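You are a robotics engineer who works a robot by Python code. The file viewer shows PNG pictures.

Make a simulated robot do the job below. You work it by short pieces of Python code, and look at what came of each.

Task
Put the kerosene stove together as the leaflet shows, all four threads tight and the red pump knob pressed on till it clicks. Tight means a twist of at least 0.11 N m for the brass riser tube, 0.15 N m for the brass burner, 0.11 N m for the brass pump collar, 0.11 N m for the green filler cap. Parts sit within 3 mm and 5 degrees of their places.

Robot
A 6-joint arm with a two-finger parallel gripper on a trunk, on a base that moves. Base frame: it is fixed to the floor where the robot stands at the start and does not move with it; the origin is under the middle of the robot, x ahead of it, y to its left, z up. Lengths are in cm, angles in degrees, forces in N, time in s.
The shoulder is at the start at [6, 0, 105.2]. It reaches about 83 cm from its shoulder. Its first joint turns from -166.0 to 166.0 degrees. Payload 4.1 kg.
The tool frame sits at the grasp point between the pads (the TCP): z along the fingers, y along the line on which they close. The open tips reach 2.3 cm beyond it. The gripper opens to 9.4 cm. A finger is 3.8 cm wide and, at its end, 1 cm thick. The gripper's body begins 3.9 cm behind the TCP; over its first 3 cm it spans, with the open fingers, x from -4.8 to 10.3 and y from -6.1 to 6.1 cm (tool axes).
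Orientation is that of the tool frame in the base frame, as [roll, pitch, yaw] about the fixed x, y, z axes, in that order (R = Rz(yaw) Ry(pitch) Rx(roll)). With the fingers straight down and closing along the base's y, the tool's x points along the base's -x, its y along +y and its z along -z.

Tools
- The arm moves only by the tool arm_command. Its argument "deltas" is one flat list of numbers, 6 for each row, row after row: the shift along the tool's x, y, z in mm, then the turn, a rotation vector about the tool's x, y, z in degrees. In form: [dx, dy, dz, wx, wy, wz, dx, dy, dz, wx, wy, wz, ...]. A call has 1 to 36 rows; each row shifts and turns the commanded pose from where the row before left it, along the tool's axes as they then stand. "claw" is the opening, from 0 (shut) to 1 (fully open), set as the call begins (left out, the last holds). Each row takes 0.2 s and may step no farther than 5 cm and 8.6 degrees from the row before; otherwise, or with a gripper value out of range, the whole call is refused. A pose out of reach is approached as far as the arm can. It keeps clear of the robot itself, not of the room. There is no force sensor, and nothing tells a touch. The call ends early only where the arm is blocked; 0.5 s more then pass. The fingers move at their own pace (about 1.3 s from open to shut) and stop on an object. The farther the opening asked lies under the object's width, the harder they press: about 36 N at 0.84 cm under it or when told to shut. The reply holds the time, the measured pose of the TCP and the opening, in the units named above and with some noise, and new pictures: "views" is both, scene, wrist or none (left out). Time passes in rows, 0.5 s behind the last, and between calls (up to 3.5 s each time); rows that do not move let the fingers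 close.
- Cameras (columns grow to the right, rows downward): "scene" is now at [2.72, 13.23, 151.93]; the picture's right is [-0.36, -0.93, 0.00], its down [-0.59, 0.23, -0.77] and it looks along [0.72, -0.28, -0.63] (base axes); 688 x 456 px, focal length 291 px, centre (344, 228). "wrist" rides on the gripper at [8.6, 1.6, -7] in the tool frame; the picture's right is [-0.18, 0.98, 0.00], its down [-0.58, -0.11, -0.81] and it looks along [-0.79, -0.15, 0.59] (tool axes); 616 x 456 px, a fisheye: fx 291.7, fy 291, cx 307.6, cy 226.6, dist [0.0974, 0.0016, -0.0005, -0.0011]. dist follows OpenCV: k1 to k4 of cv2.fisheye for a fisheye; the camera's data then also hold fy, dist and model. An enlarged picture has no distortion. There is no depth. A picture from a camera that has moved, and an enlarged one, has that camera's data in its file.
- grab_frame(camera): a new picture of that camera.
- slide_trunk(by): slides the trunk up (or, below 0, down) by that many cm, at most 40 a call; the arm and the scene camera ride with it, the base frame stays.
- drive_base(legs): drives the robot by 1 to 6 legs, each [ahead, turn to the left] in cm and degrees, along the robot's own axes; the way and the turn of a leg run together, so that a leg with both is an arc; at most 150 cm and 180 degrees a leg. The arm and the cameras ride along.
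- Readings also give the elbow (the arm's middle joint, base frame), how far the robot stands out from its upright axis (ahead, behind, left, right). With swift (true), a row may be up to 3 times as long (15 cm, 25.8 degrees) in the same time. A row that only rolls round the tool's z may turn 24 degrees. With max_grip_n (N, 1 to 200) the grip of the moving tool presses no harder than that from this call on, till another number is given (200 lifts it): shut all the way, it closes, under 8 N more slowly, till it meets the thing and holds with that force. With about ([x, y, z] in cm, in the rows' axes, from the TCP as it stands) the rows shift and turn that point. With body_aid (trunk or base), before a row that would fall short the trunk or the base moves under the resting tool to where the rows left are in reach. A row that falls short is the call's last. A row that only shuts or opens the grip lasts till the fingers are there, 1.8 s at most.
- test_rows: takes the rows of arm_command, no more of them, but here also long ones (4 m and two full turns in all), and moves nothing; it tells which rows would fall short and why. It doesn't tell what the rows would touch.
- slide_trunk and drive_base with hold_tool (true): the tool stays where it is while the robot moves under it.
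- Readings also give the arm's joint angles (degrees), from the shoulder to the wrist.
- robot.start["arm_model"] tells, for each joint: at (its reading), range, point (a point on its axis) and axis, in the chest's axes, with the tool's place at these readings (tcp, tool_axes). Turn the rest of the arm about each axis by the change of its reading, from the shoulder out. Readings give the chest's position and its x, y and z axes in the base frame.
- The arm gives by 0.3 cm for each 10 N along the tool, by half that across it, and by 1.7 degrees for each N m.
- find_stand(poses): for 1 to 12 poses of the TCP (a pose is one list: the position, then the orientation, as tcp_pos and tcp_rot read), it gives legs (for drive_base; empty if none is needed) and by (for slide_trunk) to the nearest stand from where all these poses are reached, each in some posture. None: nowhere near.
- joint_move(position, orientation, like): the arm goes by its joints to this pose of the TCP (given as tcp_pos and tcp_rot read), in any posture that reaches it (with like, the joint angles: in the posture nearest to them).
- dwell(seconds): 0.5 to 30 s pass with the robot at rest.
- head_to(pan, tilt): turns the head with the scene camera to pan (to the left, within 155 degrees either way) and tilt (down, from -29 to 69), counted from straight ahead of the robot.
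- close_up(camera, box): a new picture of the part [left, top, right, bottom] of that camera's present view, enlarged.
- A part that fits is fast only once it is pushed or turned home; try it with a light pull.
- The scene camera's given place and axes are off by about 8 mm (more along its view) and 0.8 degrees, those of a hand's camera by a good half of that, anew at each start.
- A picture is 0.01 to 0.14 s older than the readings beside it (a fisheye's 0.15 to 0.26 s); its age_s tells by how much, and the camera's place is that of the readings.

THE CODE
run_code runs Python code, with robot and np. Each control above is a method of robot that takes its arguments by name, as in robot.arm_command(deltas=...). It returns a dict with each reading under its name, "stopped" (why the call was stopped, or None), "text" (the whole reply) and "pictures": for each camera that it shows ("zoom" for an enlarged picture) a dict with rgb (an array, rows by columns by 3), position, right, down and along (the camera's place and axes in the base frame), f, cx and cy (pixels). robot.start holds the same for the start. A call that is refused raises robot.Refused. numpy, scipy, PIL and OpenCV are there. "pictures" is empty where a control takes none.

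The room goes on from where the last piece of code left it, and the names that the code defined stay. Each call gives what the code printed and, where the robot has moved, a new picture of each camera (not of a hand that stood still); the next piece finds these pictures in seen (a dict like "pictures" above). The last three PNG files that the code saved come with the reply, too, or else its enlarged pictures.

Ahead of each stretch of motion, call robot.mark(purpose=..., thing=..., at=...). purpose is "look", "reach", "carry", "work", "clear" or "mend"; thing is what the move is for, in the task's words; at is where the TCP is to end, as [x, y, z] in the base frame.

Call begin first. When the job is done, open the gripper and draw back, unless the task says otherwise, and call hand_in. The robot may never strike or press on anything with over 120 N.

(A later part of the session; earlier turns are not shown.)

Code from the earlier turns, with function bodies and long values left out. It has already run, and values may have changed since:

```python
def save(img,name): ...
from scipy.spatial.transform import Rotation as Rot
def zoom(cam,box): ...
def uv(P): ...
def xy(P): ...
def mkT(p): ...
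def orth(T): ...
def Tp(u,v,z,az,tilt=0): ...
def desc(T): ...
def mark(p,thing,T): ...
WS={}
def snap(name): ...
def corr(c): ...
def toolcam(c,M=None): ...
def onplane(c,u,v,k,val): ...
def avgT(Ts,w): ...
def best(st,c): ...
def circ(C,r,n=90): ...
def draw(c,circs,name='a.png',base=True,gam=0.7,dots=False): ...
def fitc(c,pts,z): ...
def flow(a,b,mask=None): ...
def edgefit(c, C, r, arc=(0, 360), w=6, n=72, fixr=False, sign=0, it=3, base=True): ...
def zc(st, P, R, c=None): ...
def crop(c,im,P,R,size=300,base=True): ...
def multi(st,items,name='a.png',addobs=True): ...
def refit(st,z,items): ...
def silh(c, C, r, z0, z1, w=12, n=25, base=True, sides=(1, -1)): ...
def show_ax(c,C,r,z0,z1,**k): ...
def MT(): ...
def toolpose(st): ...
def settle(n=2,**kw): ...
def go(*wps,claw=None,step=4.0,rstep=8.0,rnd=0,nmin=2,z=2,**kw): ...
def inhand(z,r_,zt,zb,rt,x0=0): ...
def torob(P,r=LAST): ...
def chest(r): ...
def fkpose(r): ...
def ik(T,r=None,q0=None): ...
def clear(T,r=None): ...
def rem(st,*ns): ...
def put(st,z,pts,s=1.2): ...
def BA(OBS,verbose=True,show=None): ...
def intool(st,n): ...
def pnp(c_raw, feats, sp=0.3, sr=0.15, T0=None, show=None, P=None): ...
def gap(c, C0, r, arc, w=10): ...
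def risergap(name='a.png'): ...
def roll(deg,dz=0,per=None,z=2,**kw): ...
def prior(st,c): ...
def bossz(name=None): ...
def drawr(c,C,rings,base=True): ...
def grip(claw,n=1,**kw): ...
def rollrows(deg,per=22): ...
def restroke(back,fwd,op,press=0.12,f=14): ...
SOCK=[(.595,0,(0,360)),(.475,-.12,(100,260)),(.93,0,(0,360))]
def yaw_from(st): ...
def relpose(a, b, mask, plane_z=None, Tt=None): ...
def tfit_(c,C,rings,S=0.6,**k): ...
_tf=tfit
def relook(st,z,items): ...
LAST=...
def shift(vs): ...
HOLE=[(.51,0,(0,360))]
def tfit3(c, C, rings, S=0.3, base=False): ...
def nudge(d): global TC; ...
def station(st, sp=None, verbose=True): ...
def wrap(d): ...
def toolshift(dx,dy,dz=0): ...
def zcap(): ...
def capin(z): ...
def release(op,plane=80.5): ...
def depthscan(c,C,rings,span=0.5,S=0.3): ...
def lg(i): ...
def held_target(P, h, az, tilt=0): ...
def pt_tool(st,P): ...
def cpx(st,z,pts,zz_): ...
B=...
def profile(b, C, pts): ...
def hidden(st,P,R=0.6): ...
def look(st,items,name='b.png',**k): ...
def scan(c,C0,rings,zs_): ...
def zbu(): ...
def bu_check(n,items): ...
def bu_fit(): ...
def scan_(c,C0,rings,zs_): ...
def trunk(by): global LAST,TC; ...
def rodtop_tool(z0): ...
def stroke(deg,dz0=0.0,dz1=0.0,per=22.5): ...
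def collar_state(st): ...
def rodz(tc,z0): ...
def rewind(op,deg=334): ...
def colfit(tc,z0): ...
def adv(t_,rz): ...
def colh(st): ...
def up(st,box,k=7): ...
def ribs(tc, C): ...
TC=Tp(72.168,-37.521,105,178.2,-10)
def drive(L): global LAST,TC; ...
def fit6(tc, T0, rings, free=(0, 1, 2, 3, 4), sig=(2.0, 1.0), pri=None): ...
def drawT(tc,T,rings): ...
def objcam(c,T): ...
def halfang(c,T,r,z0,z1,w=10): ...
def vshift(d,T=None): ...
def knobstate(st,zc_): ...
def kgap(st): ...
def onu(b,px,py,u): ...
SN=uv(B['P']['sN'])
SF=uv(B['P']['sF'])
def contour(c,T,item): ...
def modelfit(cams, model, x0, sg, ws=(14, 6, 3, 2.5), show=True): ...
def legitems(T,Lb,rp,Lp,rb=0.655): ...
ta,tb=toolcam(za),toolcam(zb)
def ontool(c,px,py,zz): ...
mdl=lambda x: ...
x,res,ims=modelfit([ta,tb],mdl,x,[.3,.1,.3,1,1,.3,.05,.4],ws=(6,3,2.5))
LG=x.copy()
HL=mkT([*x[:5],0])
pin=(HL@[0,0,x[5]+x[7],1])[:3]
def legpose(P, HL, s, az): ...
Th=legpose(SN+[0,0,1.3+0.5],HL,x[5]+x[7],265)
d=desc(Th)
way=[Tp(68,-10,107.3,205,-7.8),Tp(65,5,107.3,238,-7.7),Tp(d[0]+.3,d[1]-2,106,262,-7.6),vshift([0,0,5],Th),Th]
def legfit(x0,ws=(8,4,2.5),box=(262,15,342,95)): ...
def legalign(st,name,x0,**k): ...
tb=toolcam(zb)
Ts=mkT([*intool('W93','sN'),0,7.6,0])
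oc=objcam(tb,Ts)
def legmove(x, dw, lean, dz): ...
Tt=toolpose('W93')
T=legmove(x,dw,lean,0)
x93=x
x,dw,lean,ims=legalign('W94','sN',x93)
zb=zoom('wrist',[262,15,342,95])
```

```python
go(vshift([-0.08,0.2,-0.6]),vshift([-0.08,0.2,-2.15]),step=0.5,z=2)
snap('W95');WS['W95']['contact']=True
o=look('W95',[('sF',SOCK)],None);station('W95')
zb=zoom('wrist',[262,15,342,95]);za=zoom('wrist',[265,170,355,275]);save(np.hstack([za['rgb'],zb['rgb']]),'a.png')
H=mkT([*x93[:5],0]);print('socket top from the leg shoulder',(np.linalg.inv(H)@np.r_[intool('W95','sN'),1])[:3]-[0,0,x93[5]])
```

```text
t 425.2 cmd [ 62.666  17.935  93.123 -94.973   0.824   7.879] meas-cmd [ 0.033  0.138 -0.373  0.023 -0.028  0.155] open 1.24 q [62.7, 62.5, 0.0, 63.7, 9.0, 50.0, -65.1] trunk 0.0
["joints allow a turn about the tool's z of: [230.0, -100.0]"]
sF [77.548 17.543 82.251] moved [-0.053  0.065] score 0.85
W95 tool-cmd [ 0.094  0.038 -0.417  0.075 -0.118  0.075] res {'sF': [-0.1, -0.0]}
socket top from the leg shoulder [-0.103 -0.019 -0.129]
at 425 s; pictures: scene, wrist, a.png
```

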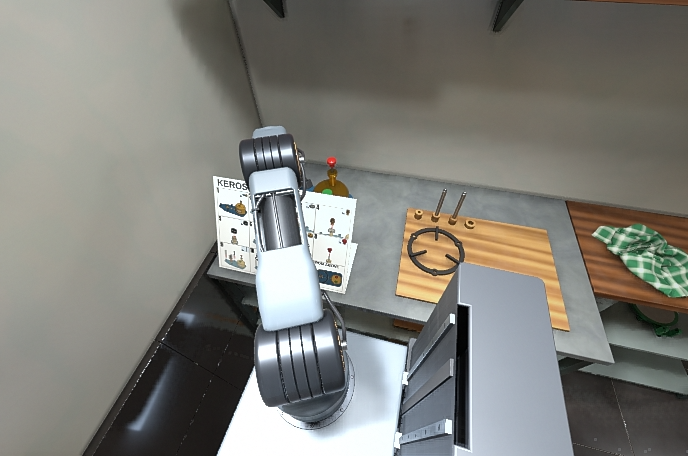

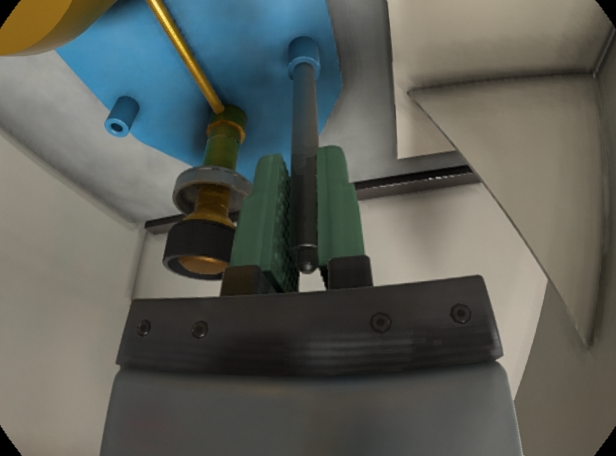

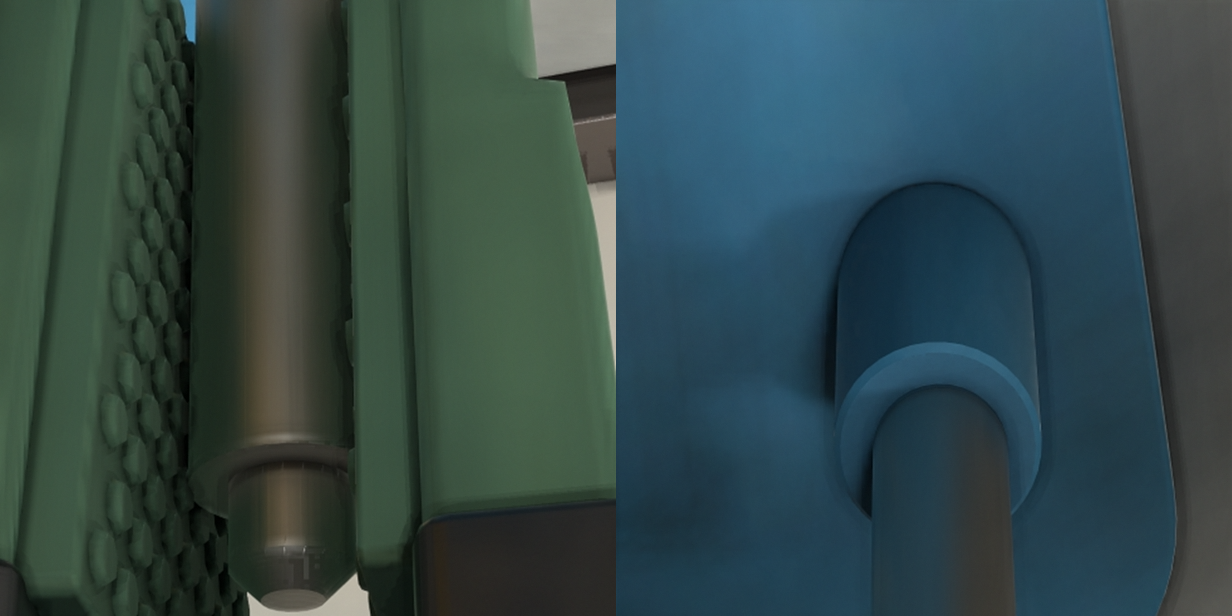

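```python
L2=uv(B['P']['l2'])
TG=held_target([L2[0],L2[1],92.6],[-0.8,0,0],162,-13);Tpre=vshift([0,0,6.6],TG);print(desc(TG),clear(TG),clear(Tpre))
mark('clear','leg',vshift([0,0,6]))
grip(3.2/9.4,n=1,quiet=True)
go(vshift([0,0,5.5]),step=2.8,z=0,quiet=True)
snap('W96');z96=zoom('wrist',[200,20,420,240])
mark('reach','leg',TG)
go(Tp(63.5,16,102,263,-8),Tp(66,9,105,253,-8.5),Tp(69.5,-5,105,225,-10),Tp(71.2,-22,102.5,184,-12),Tpre,step=4.5,rnd=2,z=3)
snap('W97')
o=look('W97',[('rodh',[(1.76,0,(-100,100))]),('hR',HOLE)],'a.png')
station('W97')
def legtop(st,n,zt=93.78):
    # top shoulder of a standing leg, from its rings
    P=uv(B['P'][n]);z=zc(st,[P[0],P[1],zt],1.4);b=best(st,z)
    def m(x):
        T=np.eye(4);T[:3,:3]=Rot.from_euler('x',180,degrees=True).as_matrix();T[:3,3]=xy(x[:3])
        return [(0,T,i) for i in [('r',0.62,0,(-70,70),16),('r',0.40,0,(-70,70),14),('r',0.40,-0.57,(-80,80),14),('s',0.40,(-0.52,-0.3),1,4),('s',0.40,(-0.52,-0.3),-1,4),('s',.65,(0.1,1.8),-1,14),('s',.65,(0.1,1.8),1,14),('r',0.18,-0.82,(120,240),8)]]
    C,sc,_=_tf(b,[P[0],P[1],zt],[(0.63,0,(-110,110)),(0.40,0,(-70,70)),(0.40,0.57,(-110,110)),(0.18,0.82,(100,260))],0.6)
    x,res,ims=modelfit([b],m,C,[.3,.3,.15],ws=(8,4,2.5));return x,res,ims[0],z
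x2,res,im,z=legtop('W97','l2');print(x2,res);x3,res,im3,_=legtop('W97','l3');print(x3,res)
save(np.hstack([im,im3]),'b.png');save(z96['rgb'],'c.png')
```

```text
[ 71.501 -34.079  92.42  162.     12.258  -3.983] (array([110.,  73.,   0.,  44.,   1.,  50.,  -4.]), np.float64(0.0), 'forearm', np.float64(21.9), 'elbow', np.float64(22.4), 'upper', np.float64(25.1)) (array([110.,  66.,   0.,  46.,   1.,  55.,  -4.]), np.float64(0.0), 'forearm', np.float64(25.1), 'elbow', np.float64(25.9), 'upper', np.float64(28.2))
["joints allow a turn about the tool's z of: [230.0, -100.0]"]
["joints allow a turn about the tool's z of: [230.0, -100.0]"]
t 431.5 cmd [ 71.501 -34.079  99.02  162.     12.258  -3.983] meas-cmd [ 0.173  0.265 -0.64   0.05  -0.182  0.071] open 3.24 q [109.5, 66.6, 0.0, 45.6, 0.9, 55.0, -3.8] trunk 0.0
["joints allow a turn about the tool's z of: [170.0, -160.0]"]
hR out of view
rodh [ 72.183 -46.619  80.83 ] moved [-0.076 -0.295] score 1.10
W97 tool-cmd [ 0.235  0.444 -0.524  0.092 -0.127  0.165] res {'rodh': [0.8, -0.3]}
[ 72.329 -34.293  93.891] 0.3312573055907382
[ 72.326 -40.355  93.912] 0.30558042258162865
at 432 s; pictures: scene, wrist, a.png, b.png, c.png
```

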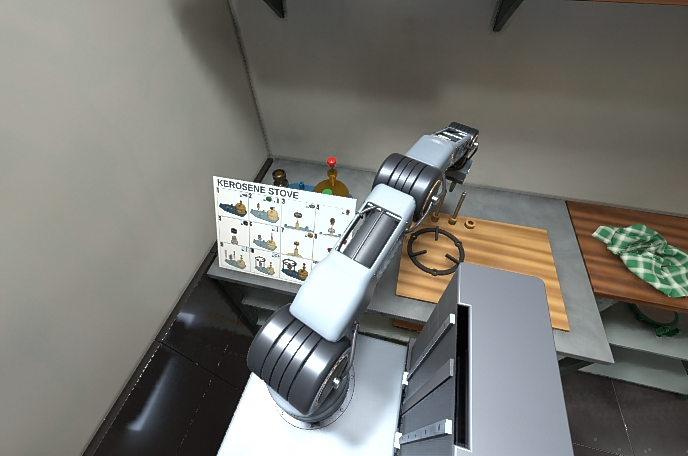

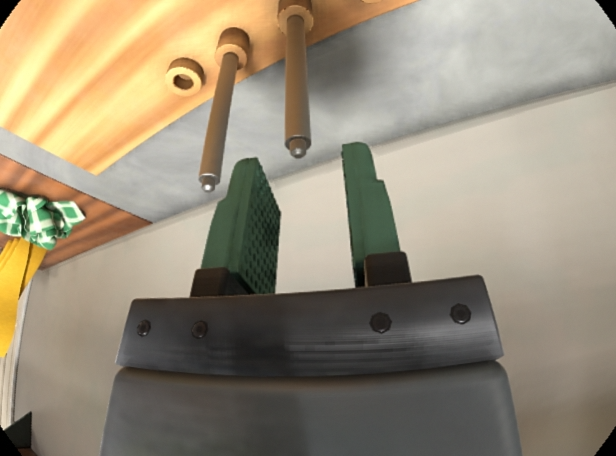

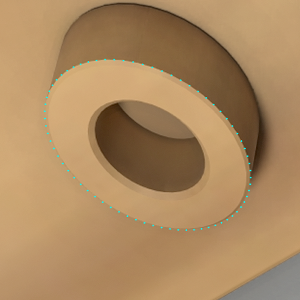

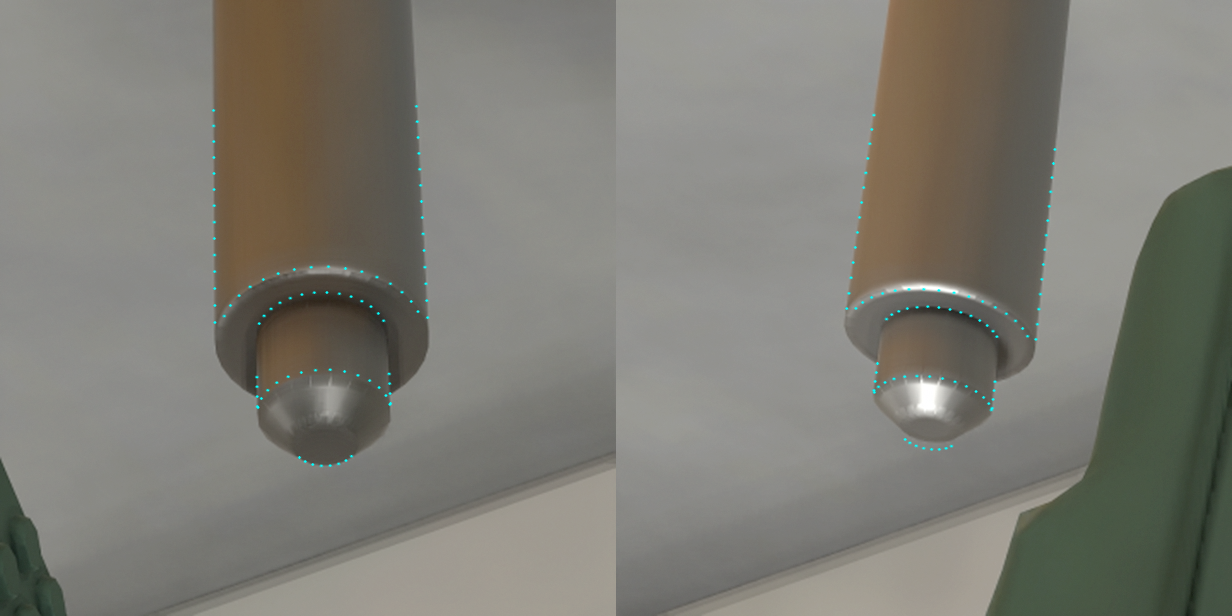

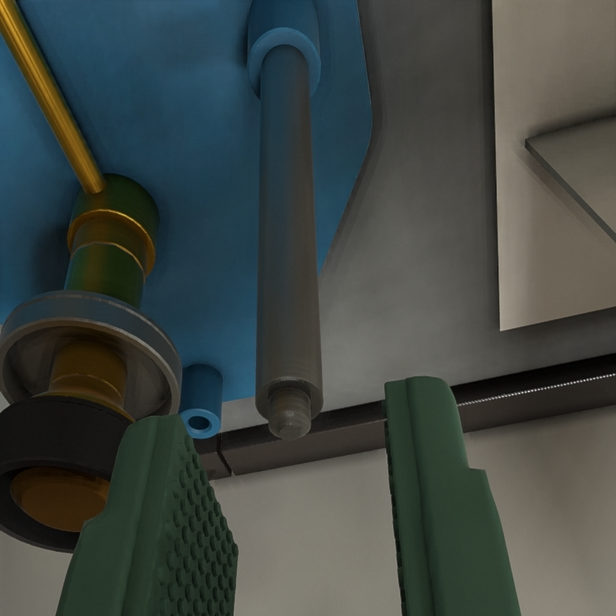

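```python
Tt=toolpose('W97');want=held_target([x2[0]-0.02,x2[1],92.6],[-0.8,0,0],162,-13);err=uv(want[:3,3]-Tt[:3,3]);print(err)
go(vshift([err[0],err[1],-2.0]),vshift(err),step=2.2,z=1)
grip(0,n=1,max_grip_n=20)
snap('W98');za=zoom('wrist',[265,170,355,275]);zb=zc('W98',[72.27,-34.32,81.6],2.2)
save(np.hstack([za['rgb'],zb['rgb']]),'a.png')
```

```text
[-0.169 -0.417 -6.076]
t 432.9 cmd [ 71.333 -34.496  92.944 162.     12.258  -3.983] meas-cmd [ 0.185  0.096 -0.544  0.15  -0.175  0.092] open 3.24 q [110.1, 73.6, 0.0, 42.9, 1.2, 50.7, -4.6] trunk 0.0
["joints allow a turn about the tool's z of: [170.0, -160.0]"]
t 434.4 cmd [ 71.333 -34.496  92.944 162.     12.258  -3.983] meas-cmd [ 0.193  0.117 -0.504  0.05   0.312  0.331] open 1.23 q [110.2, 73.4, 0.0, 43.1, 1.8, 50.4, -5.1] trunk 0.0
["joints allow a turn about the tool's z of: [170.0, -160.0]"]
at 434 s; pictures: scene, wrist, a.png
```

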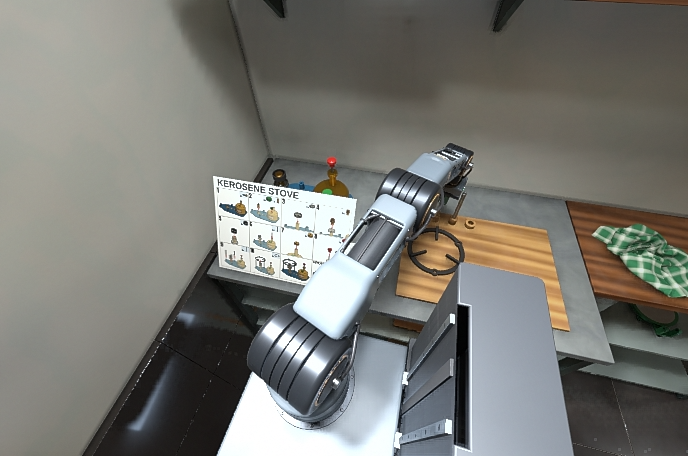

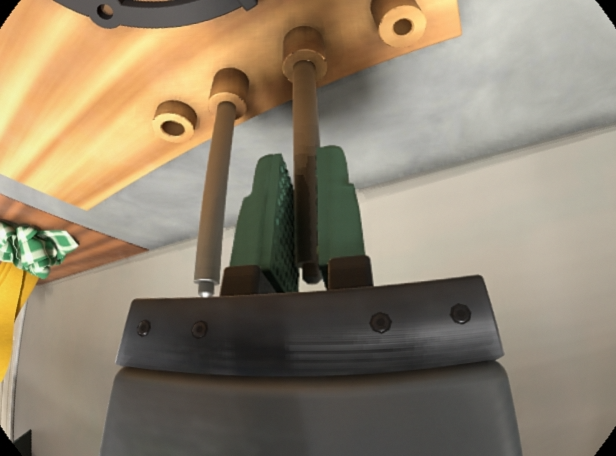

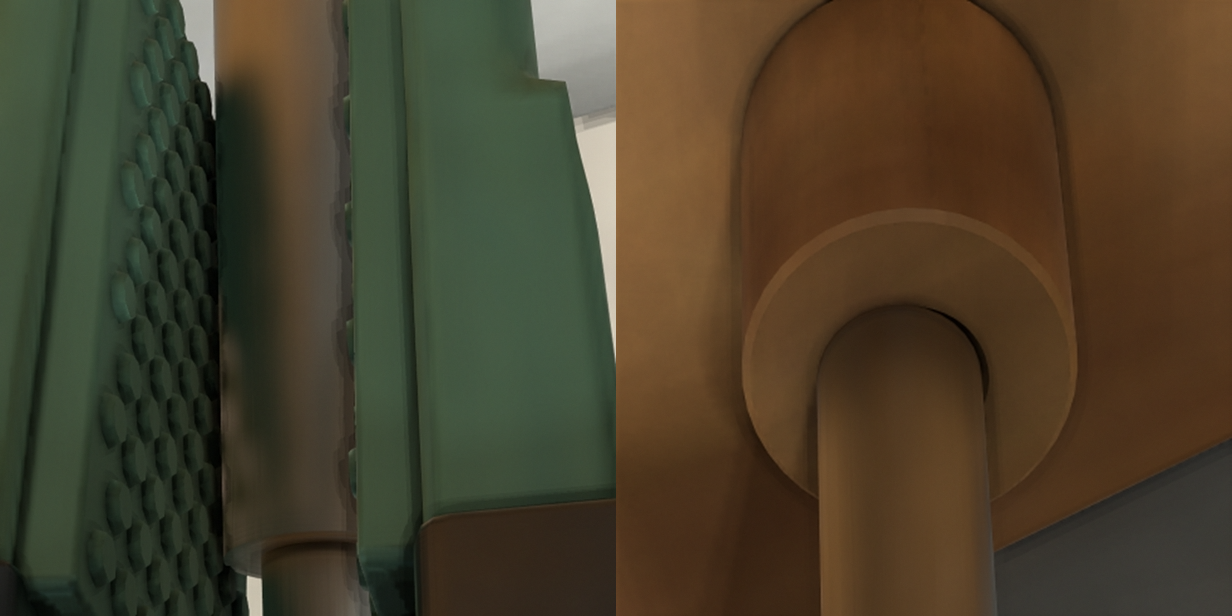

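```python
mark('carry','leg',Tp(76.8,17.35,92.8,188,-13))
go(vshift([0,0.05,3.5]),vshift([0.3,1.0,8]),Tp(73.0,-29,104.5,170,-13),step=3.2,rnd=1,z=0)
r=shift(9)
def legfit(x0,ws=(8,4,2.5),box=(262,15,342,95),sg=(.1,.05,.1,.7,.7,.01,.01,.01)):
    za=zoom('wrist',[262,185,362,295]);zb=zoom('wrist',list(box));ta,tb=toolcam(za),toolcam(zb)
    x,res,ims=modelfit([ta,tb],mdl,x0,sg,ws=ws);return x,res,ims,tb
x,res,ims,tb=legfit([-1.1,-0.03,-1.3,0,13,11.95,0.442,2.55],ws=(25,12,6,3,2.5),sg=(.3,.1,.3,1,1,.01,.01,.01));print(x,res);save(np.hstack(ims),'a.png')
```

```text
t 436.0 cmd [ 73.    -29.    104.5   170.     12.693  -2.238] meas-cmd [ 0.11   0.008 -0.69   0.15  -0.265  0.182] open 1.23 q [105.6, 61.8, 0.0, 45.2, 1.9, 60.4, -8.2] trunk 0.0
["joints allow a turn about the tool's z of: [180.0, -160.0]"]
legs [[np.float64(1.0), np.float64(2.18)], [17.7, 0]] from 9.47 -15.7 88.39 to u 9.28
None base [9.068 2.41 ] [9.233 2.686] 90.35 90.58
TC [ 73.392  -7.993 104.5   172.368  12.775  -1.712] meas-TC [-0.004  0.015 -0.58  -0.018 -0.084  0.108] [105.6, 61.8, 0.0, 45.2, 2.0, 60.3, -8.2]
chest z [0.0002, 0.0002, 1.0]
[-1.175 -0.054 -1.302 -0.155 13.406 11.942  0.44   2.557] 0.2532391960500736
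at 438 s; pictures: scene, wrist, a.png
```

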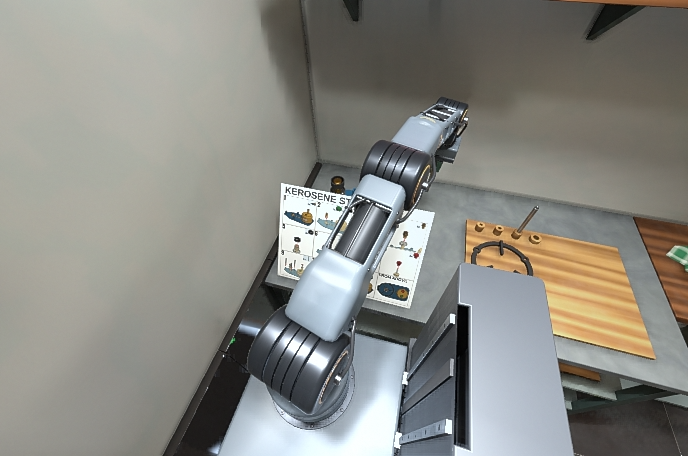

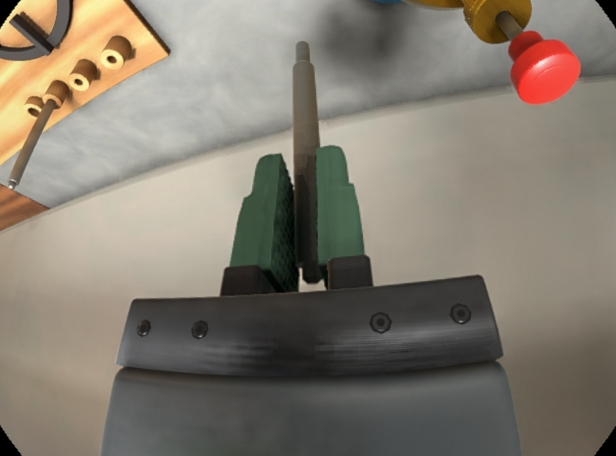

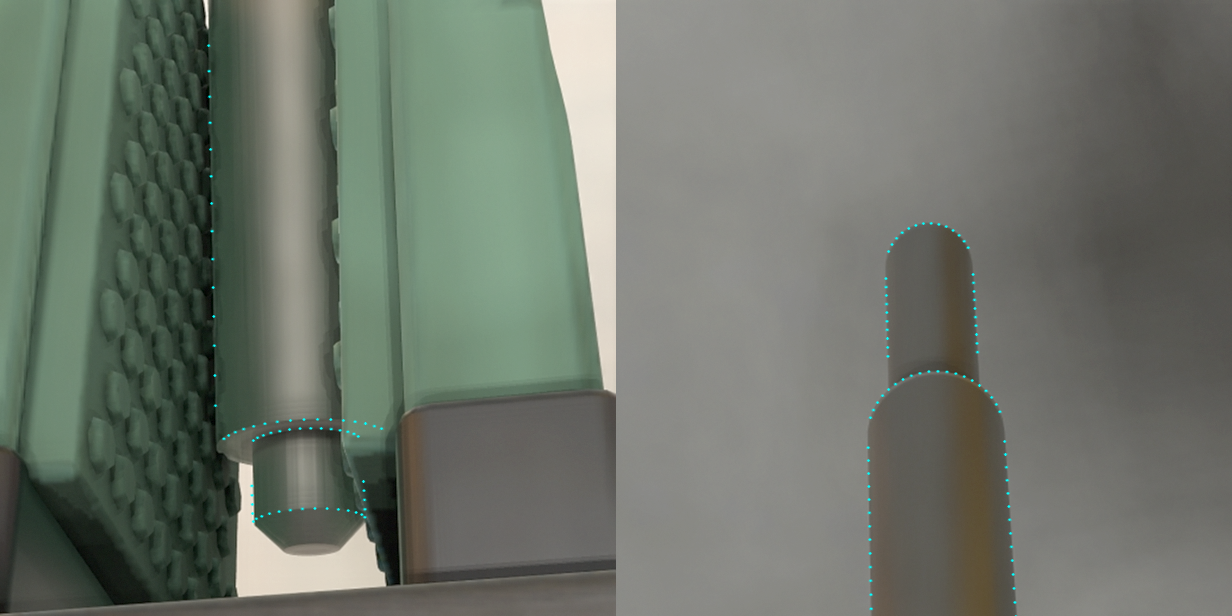

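```python
x0=x.copy();HL=mkT([*x[:5],0]);Ls=x[5]+x[7]
Th=legpose(SF+[0,0,1.3+0.6],HL,Ls,188);Te=legpose(SF+[0,0,-2.3],HL,Ls,188);print(desc(Th),clear(Th),clear(Te))
way=[legpose([77.2,-3.5,91.8],HL,Ls,176),legpose([77.8,4,92],HL,Ls,180),legpose([77.7,12,91.5],HL,Ls,185),legpose([77.6,17,88.5],HL,Ls,188),Th]
for T in way: print(desc(T),clear(T))
go(*way,step=3.6,rnd=1,z=3)
snap('W99')
o=look('W99',[('sF',SOCK),('sL',SOCK)],'b.png');station('W99')
x,dw,lean,ims=legalign('W99','sF',x0);save(np.hstack(ims),'a.png')
```

```text
[  76.761   17.411   97.11  -171.981   13.176    1.697] (array([83., 73.,  0., 35.,  0., 58., -1.]), np.float64(0.0), 'forearm', np.float64(15.4), 'elbow', np.float64(17.0), 'upper', np.float64(21.3)) (array([83., 78.,  0., 33.,  0., 56., -1.]), np.float64(0.0), 'forearm', np.float64(12.2), 'elbow', np.float64(13.7), 'upper', np.float64(19.0))
[ 76.365  -3.391 104.76  176.019  13.241  -1.08 ] (array([101.,  68.,   0.,  31.,   1.,  67.,  -7.]), np.float64(0.0), 'forearm', np.float64(20.4), 'elbow', np.float64(21.3), 'upper', np.float64(23.8))
[ 76.959   4.051 104.96  180.019  13.284  -0.154] (array([95., 67.,  0., 34.,  1., 66., -4.]), np.float64(0.0), 'forearm', np.float64(21.0), 'elbow', np.float64(22.0), 'upper', np.float64(24.5))
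[ 76.858  11.977 104.46  185.019  13.247   1.005] (array([88., 66.,  0., 36.,  0., 64., -2.]), np.float64(0.0), 'forearm', np.float64(20.9), 'elbow', np.float64(22.1), 'upper', np.float64(24.9))
[  76.76    16.933  101.46  -171.981   13.176    1.697] (array([84., 69.,  0., 35.,  0., 62., -1.]), np.float64(0.0), 'forearm', np.float64(18.5), 'elbow', np.float64(19.9), 'upper', np.float64(23.3))
[  76.761   17.411   97.11  -171.981   13.176    1.697] (array([83., 73.,  0., 35.,  0., 58., -1.]), np.float64(0.0), 'forearm', np.float64(15.4), 'elbow', np.float64(17.0), 'upper', np.float64(21.3))
t 440.9 cmd [  76.761   17.411   97.11  -171.981   13.176    1.697] meas-cmd [-0.068 -0.272 -0.44   0.031 -0.511  0.094] open 1.23 q [83.4, 73.8, 0.0, 34.9, 0.1, 58.3, -1.1] trunk 0.0
["joints allow a turn about the tool's z of: [170.0, -170.0]"]
sL out of view
sF [77.646 17.558 82.251] moved [0.045 0.08 ] score 0.50
W99 tool-cmd [-0.053 -0.218 -0.399  0.038 -0.353  0.043] res {'sF': [-0.2, -0.1]}
leg [-1.173 -0.054 -1.303 -0.149 13.398 11.941  0.44   2.564] res 0.20 
socket from pin end (table axes) [ 0.135  0.211 -1.49 ] leg lean (deg, foot toward u,v) [-0.35  0.03]
at 441 s; pictures: scene, wrist, b.png, a.png
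```

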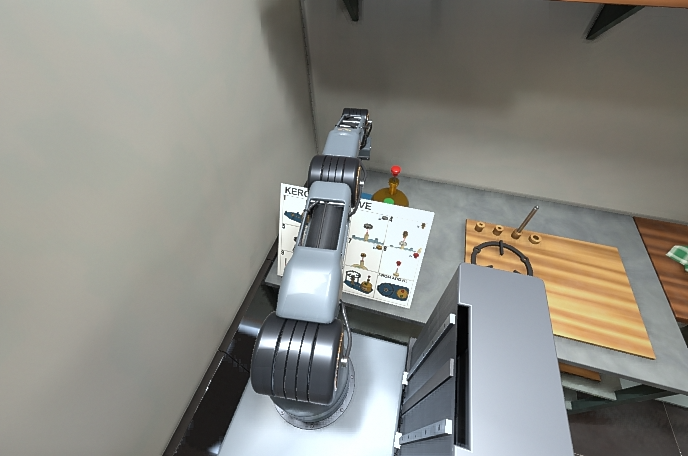

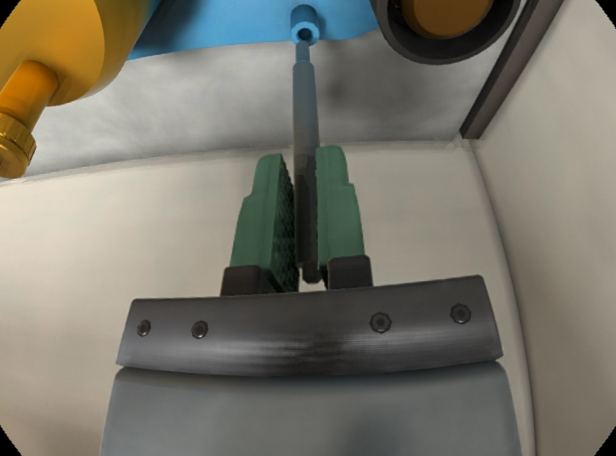

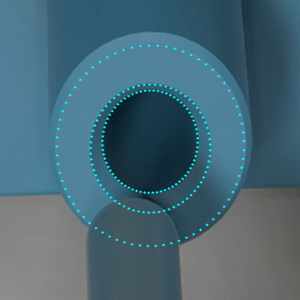

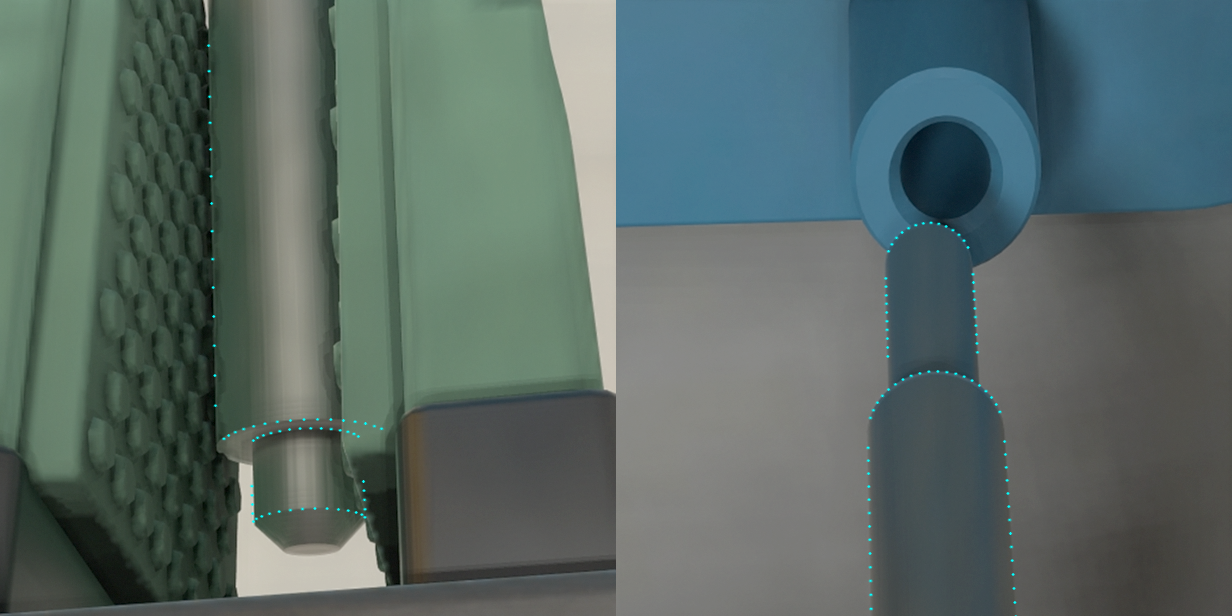

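```python
x0=x.copy()
go(legmove(x,[0.1,0.12],lean*0.6,1.05),step=0.4,z=2)
snap('W100')
o=look('W100',[('sF',[(0.598,0,(-110,110)),(0.93,0,(-110,110)),(0.478,-0.12,[(60,100),(260,300)])])],'b.png');station('W100')
x,dw,lean,ims=legalign('W100','sF',x0);save(ims[1],'a.png')
```

```text
t 442.4 cmd [  76.813   17.535   96.057 -171.971   13.382    1.682] meas-cmd [-0.038 -0.087 -0.657  0.121 -0.113  0.016] open 1.23 q [83.2, 75.1, 0.0, 34.5, 0.1, 56.9, -0.8] trunk 0.0
["joints allow a turn about the tool's z of: [170.0, -170.0]"]
sF [77.636 17.476 82.251] moved [ 0.035 -0.002] score 0.65
W100 tool-cmd [-0.013  0.001 -0.468  0.106 -0.128  0.082] res {'sF': [-0.0, -0.1]}
leg [-1.201 -0.061 -1.286 -0.175 13.51  11.942  0.439  2.563] res 0.23 
socket from pin end (table axes) [-0.061 -0.134 -0.364] leg lean (deg, foot toward u,v) [-0.02  0.04]
at 442 s; pictures: scene, wrist, b.png, a.png
```

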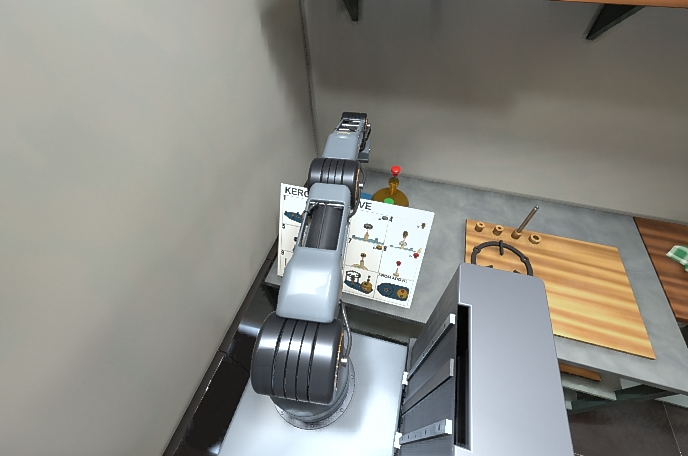

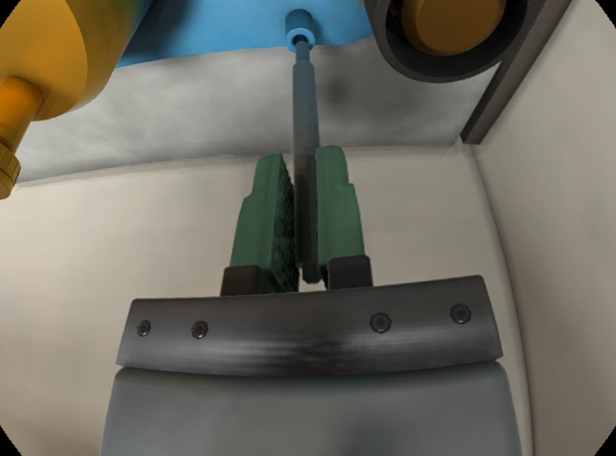

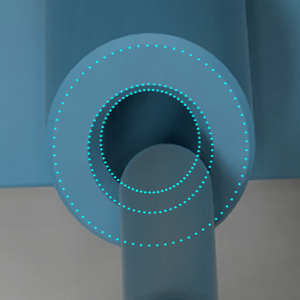

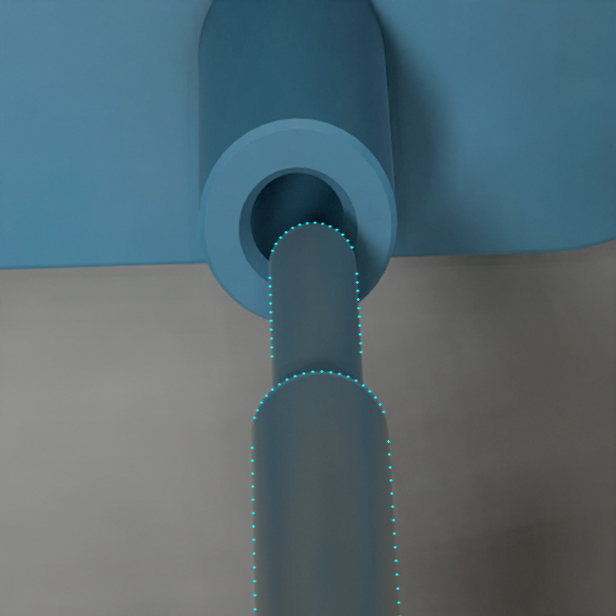

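```python
x0=x.copy()
go(vshift([-0.05,-0.11,-0.2]),vshift([-0.05,-0.11,-1.15]),step=0.35,z=2)
snap('W101');WS['W101']['contact']=True
o=look('W101',[('sF',[(0.598,0,(-110,110)),(0.93,0,(-110,110))])],None);station('W101')
x,dw,lean,ims=legalign('W101','sF',x0,ws=(14,6,2.5));save(ims[1],'a.png')
```

```text
t 443.9 cmd [  76.763   17.425   94.907 -171.971   13.382    1.682] meas-cmd [ 0.001 -0.068 -0.637  0.121 -0.113  0.016] open 1.23 q [83.2, 75.7, 0.0, 35.1, 0.2, 55.7, -0.9] trunk 0.0
["joints allow a turn about the tool's z of: [170.0, -170.0]"]
sF [77.595 17.443 82.251] moved [-0.006 -0.035] score 0.74
W101 tool-cmd [ 0.03   0.004 -0.594  0.137 -0.192  0.118] res {'sF': [0.0, 0.0]}
leg [-1.33  -0.092 -1.209 -0.291 14.135 11.929  0.45   2.609] res 0.26 
socket from pin end (table axes) [-0.025 -0.03   0.988] leg lean (deg, foot toward u,v) [-0.72  0.1 ]
at 444 s; pictures: scene, wrist, a.png
```

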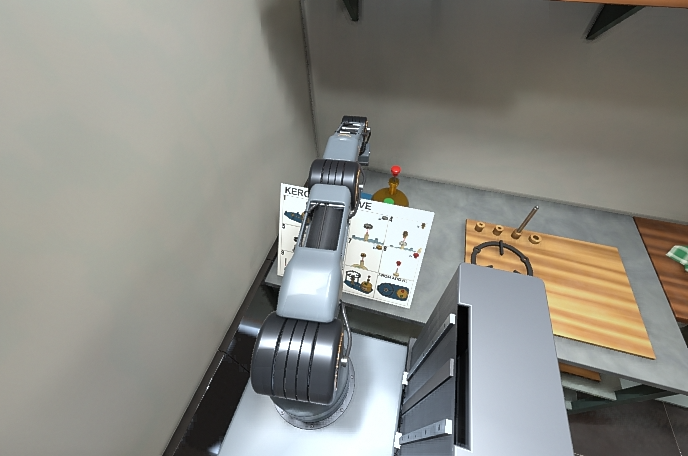

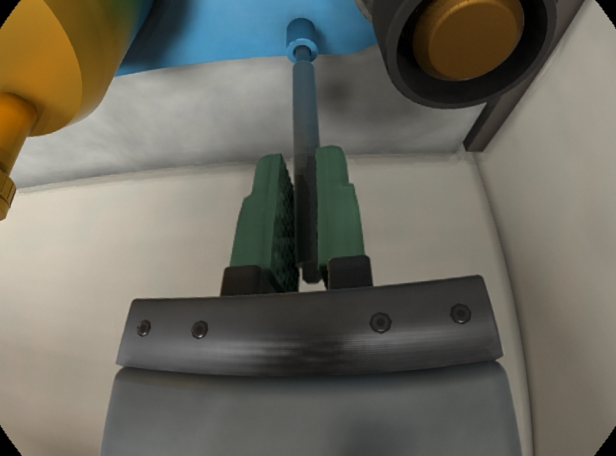

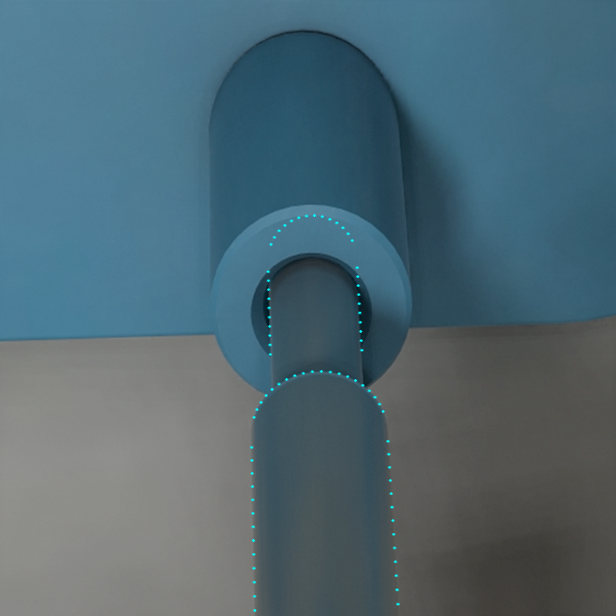

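```python
go(vshift([0,0,-1.9]),step=0.55,z=2)
snap('W102');WS['W102']['contact']=True
zb=zoom('wrist',[262,15,342,95]);za=zoom('wrist',[262,185,362,295]);save(np.hstack([za['rgb'],zb['rgb']]),'a.png')
```

```text
t 445.6 cmd [  76.763   17.425   93.007 -171.971   13.382    1.682] meas-cmd [-0.024 -0.02  -0.407  0.121 -0.017  0.03 ] open 1.23 q [83.2, 77.9, 0.0, 34.1, 0.0, 54.4, -0.8] trunk 0.0
["joints allow a turn about the tool's z of: [170.0, -170.0]"]
at 446 s; pictures: scene, wrist, a.png
```

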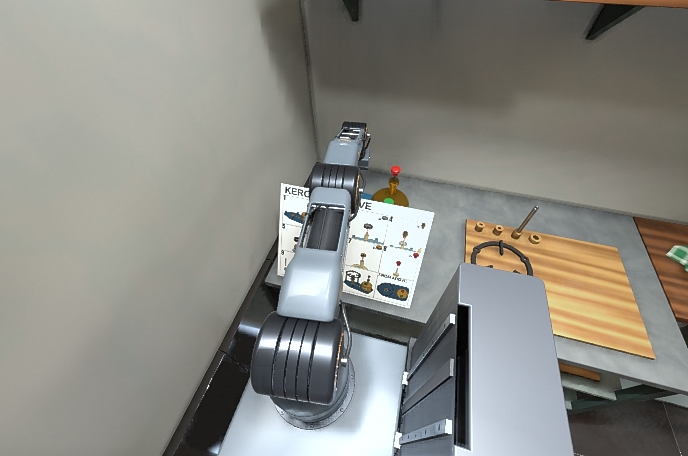

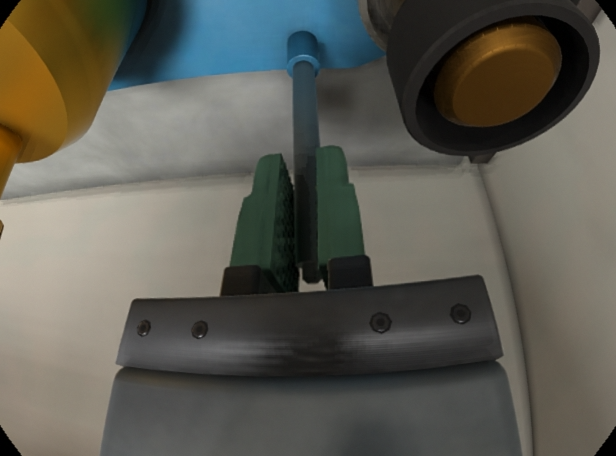

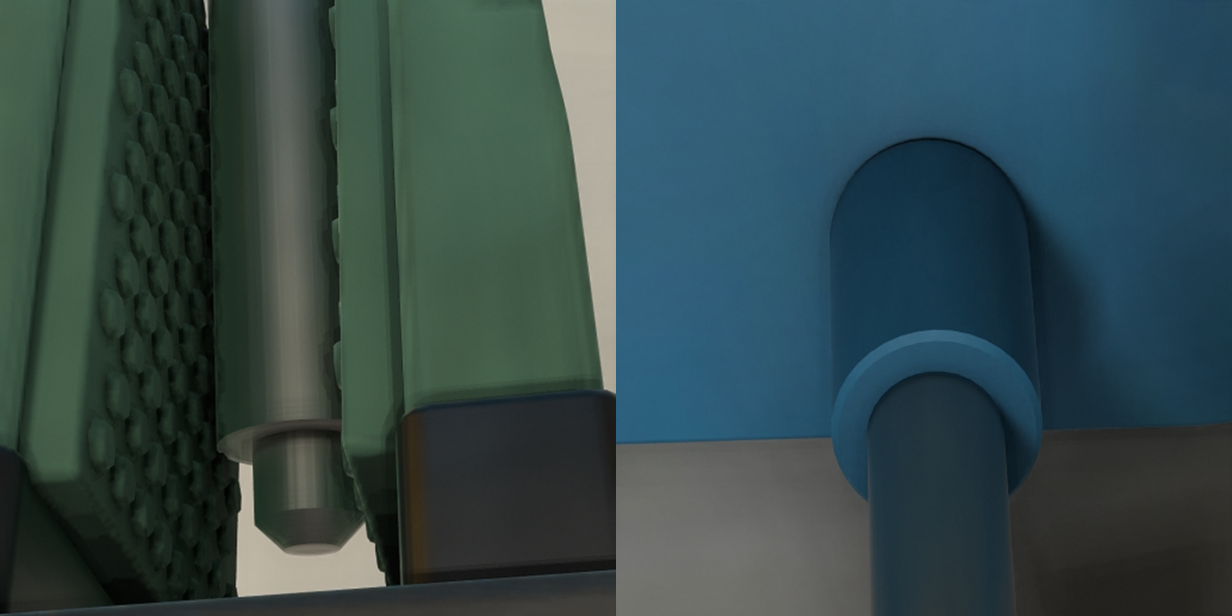

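```python
L3=np.array([72.29,-40.35,94.6])
mark('clear','leg',Tp(74.5,12,105,182,-12.5))
grip(3.2/9.4,n=1,quiet=True)
go(vshift([-0.3,0,5.8]),step=2.9,z=1,quiet=True)
snap('W103');z103=zoom('wrist',[200,5,420,225])
go(Tp(75.8,15.5,102.5,186,-13),Tp(74.3,11,105,180,-12.5),step=4,rnd=1,z=0)
TG=held_target([L3[0],L3[1],92.6],[-0.8,0,0],158,-12);Tpre=vshift([0,0,6.6],TG)
mark('reach','leg',TG)
r=shift(-15)
print(clear(TG),clear(Tpre))
go(Tp(72.2,-28,102.5,166,-12),Tpre,step=4.2,rnd=2,z=3)
snap('W104')
o=look('W104',[('rodh',[(1.76,0,(-100,100))]),('hR',HOLE)],None)
station('W104');B['P']['l3']=xy([72.3,-40.35,94.65])
x3,res,im3,_=legtop('W104','l3',93.85);print(x3,res)
save(np.hstack([im3,z103['rgb']]),'b.png')
```

```text
["joints allow a turn about the tool's z of: [170.0, -170.0]"]
["joints allow a turn about the tool's z of: [170.0, -170.0]"]
t 449.0 cmd [ 74.3    11.    105.    180.     12.401   0.   ] meas-cmd [-0.095 -0.114 -0.65   0.05  -0.     0.311] open 3.24 q [88.5, 57.8, 0.0, 51.9, -0.3, 57.8, 2.1] trunk 0.0
["joints allow a turn about the tool's z of: [170.0, -170.0]"]
legs [[np.float64(-1.0), np.float64(-0.72)], [-22.5, 0]] from 9.14 2.5 90.46 to u 9.03
None base [  8.95  -21.451] [  9.153 -21.252] 89.65 89.79
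TC [ 74.305 -13.752 105.    179.312  12.4    -0.149] meas-TC [-0.048  0.03  -0.6   -0.062 -0.095  0.188] [88.4, 57.8, 0.0, 51.7, -0.3, 57.9, 2.1]
chest z [0.0001, -0.0004, 1.0]
(array([111.,  76.,   0.,  38.,  -0.,  54.,   0.]), np.float64(0.0), 'forearm', np.float64(26.1), 'elbow', np.float64(26.0), 'upper', np.float64(27.3)) (array([111.,  69.,   0.,  40.,  -0.,  59.,   0.]), np.float64(0.0), 'forearm', np.float64(28.8), 'elbow', np.float64(28.8), 'upper', np.float64(29.8))
t 453.7 cmd [ 71.564 -40.057  99.034 158.     11.045  -4.462] meas-cmd [ 0.166  0.063 -0.624  0.25   0.221  0.291] open 3.24 q [111.5, 70.5, 0.0, 38.0, 0.4, 59.5, -0.2] trunk 0.0
["joints allow a turn about the tool's z of: [170.0, -170.0]"]
hR out of view
rodh [ 72.138 -46.466  80.83 ] moved [-0.121 -0.142] score 1.02
W104 tool-cmd [ 0.281  0.174 -0.462  0.191  0.145  0.305] res {'rodh': [0.6, -0.0]}
[ 72.258 -40.222  93.994] 0.14994979305264644
at 454 s; pictures: scene, wrist, b.png
```

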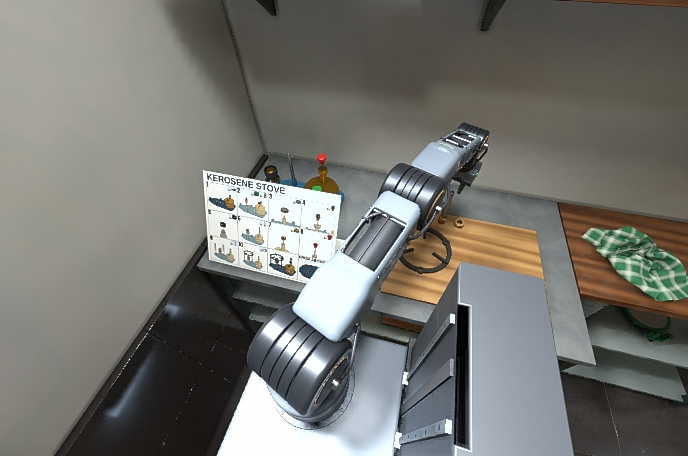

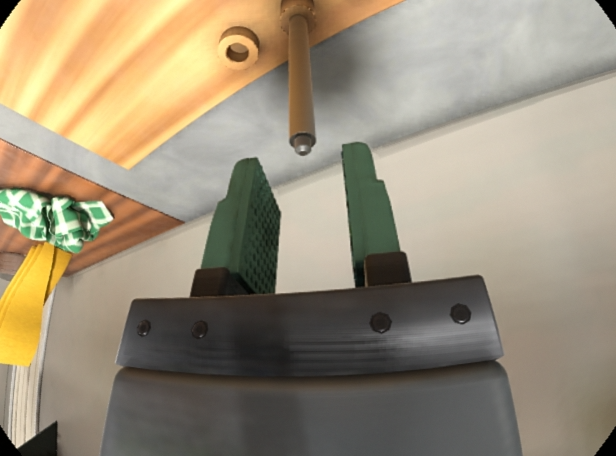

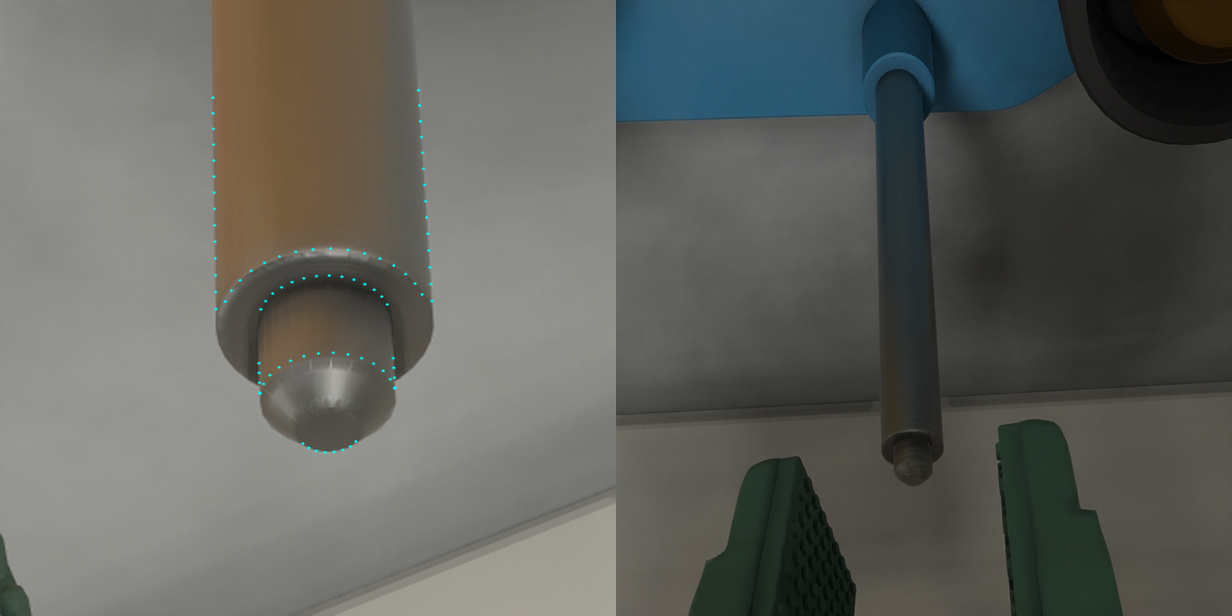

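```python
Tt=toolpose('W104');want=held_target([x3[0]+0.03,x3[1]-0.02,92.65],[-0.8,0,0],158,-12);err=uv(want[:3,3]-Tt[:3,3]);err[:2]*=0.7;print(err)
go(vshift([err[0],err[1],-2.0]),vshift(err),step=2.2,z=1)
grip(0,n=1,max_grip_n=20)
snap('W105');za=zoom('wrist',[262,185,362,295]);zb=zc('W105',[72.27,-40.32,81.6],2.2)
save(np.hstack([za['rgb'],zb['rgb']]),'a.png')
assert 1.1<LAST['opening']<1.35
mark('carry','leg',Tp(70.6,29.7,92.8,265,-12))
go(vshift([0,0,3.5]),vshift([-0.3,1.0,8]),Tp(70.0,-33,105,176,-12),step=3.2,rnd=1,z=2)
x,res,ims,tb=legfit([-1.1,-0.03,-1.3,0,12,11.95,0.442,2.55],ws=(25,12,6,3,2.5),sg=(.3,.1,.3,1,1,.01,.01,.01));print(x,res);save(np.hstack(ims),'b.png')
```

```text
[-0.198 -0.046 -6.088]
t 455.1 cmd [ 71.366 -40.103  92.945 158.     11.045  -4.462] meas-cmd [ 0.088  0.164 -0.605  0.25   0.221  0.291] open 3.24 q [111.6, 76.0, 0.0, 37.8, 0.4, 54.2, -0.3] trunk 0.0
["joints allow a turn about the tool's z of: [170.0, -170.0]"]
t 456.5 cmd [ 71.366 -40.103  92.945 158.     11.045  -4.462] meas-cmd [ 0.11  -0.075 -0.595  0.25   0.093  0.234] open 1.24 q [111.6, 76.1, 0.0, 37.8, 0.3, 54.2, -0.3] trunk 0.0
["joints allow a turn about the tool's z of: [170.0, -170.0]"]
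t 458.5 cmd [ 70.    -33.    105.    176.     11.883  -0.831] meas-cmd [ 0.09  -0.065 -0.73   0.35   0.005  0.073] open 1.24 q [106.9, 54.3, 0.0, 58.4, 3.4, 55.7, -15.0] trunk 0.0
["joints allow a turn about the tool's z of: [180.0, -150.0]"]
[-1.155 -0.057 -1.304 -0.085 11.939 11.951  0.447  2.554] 0.2516385734859135
at 459 s; pictures: scene, wrist, a.png, b.png
```

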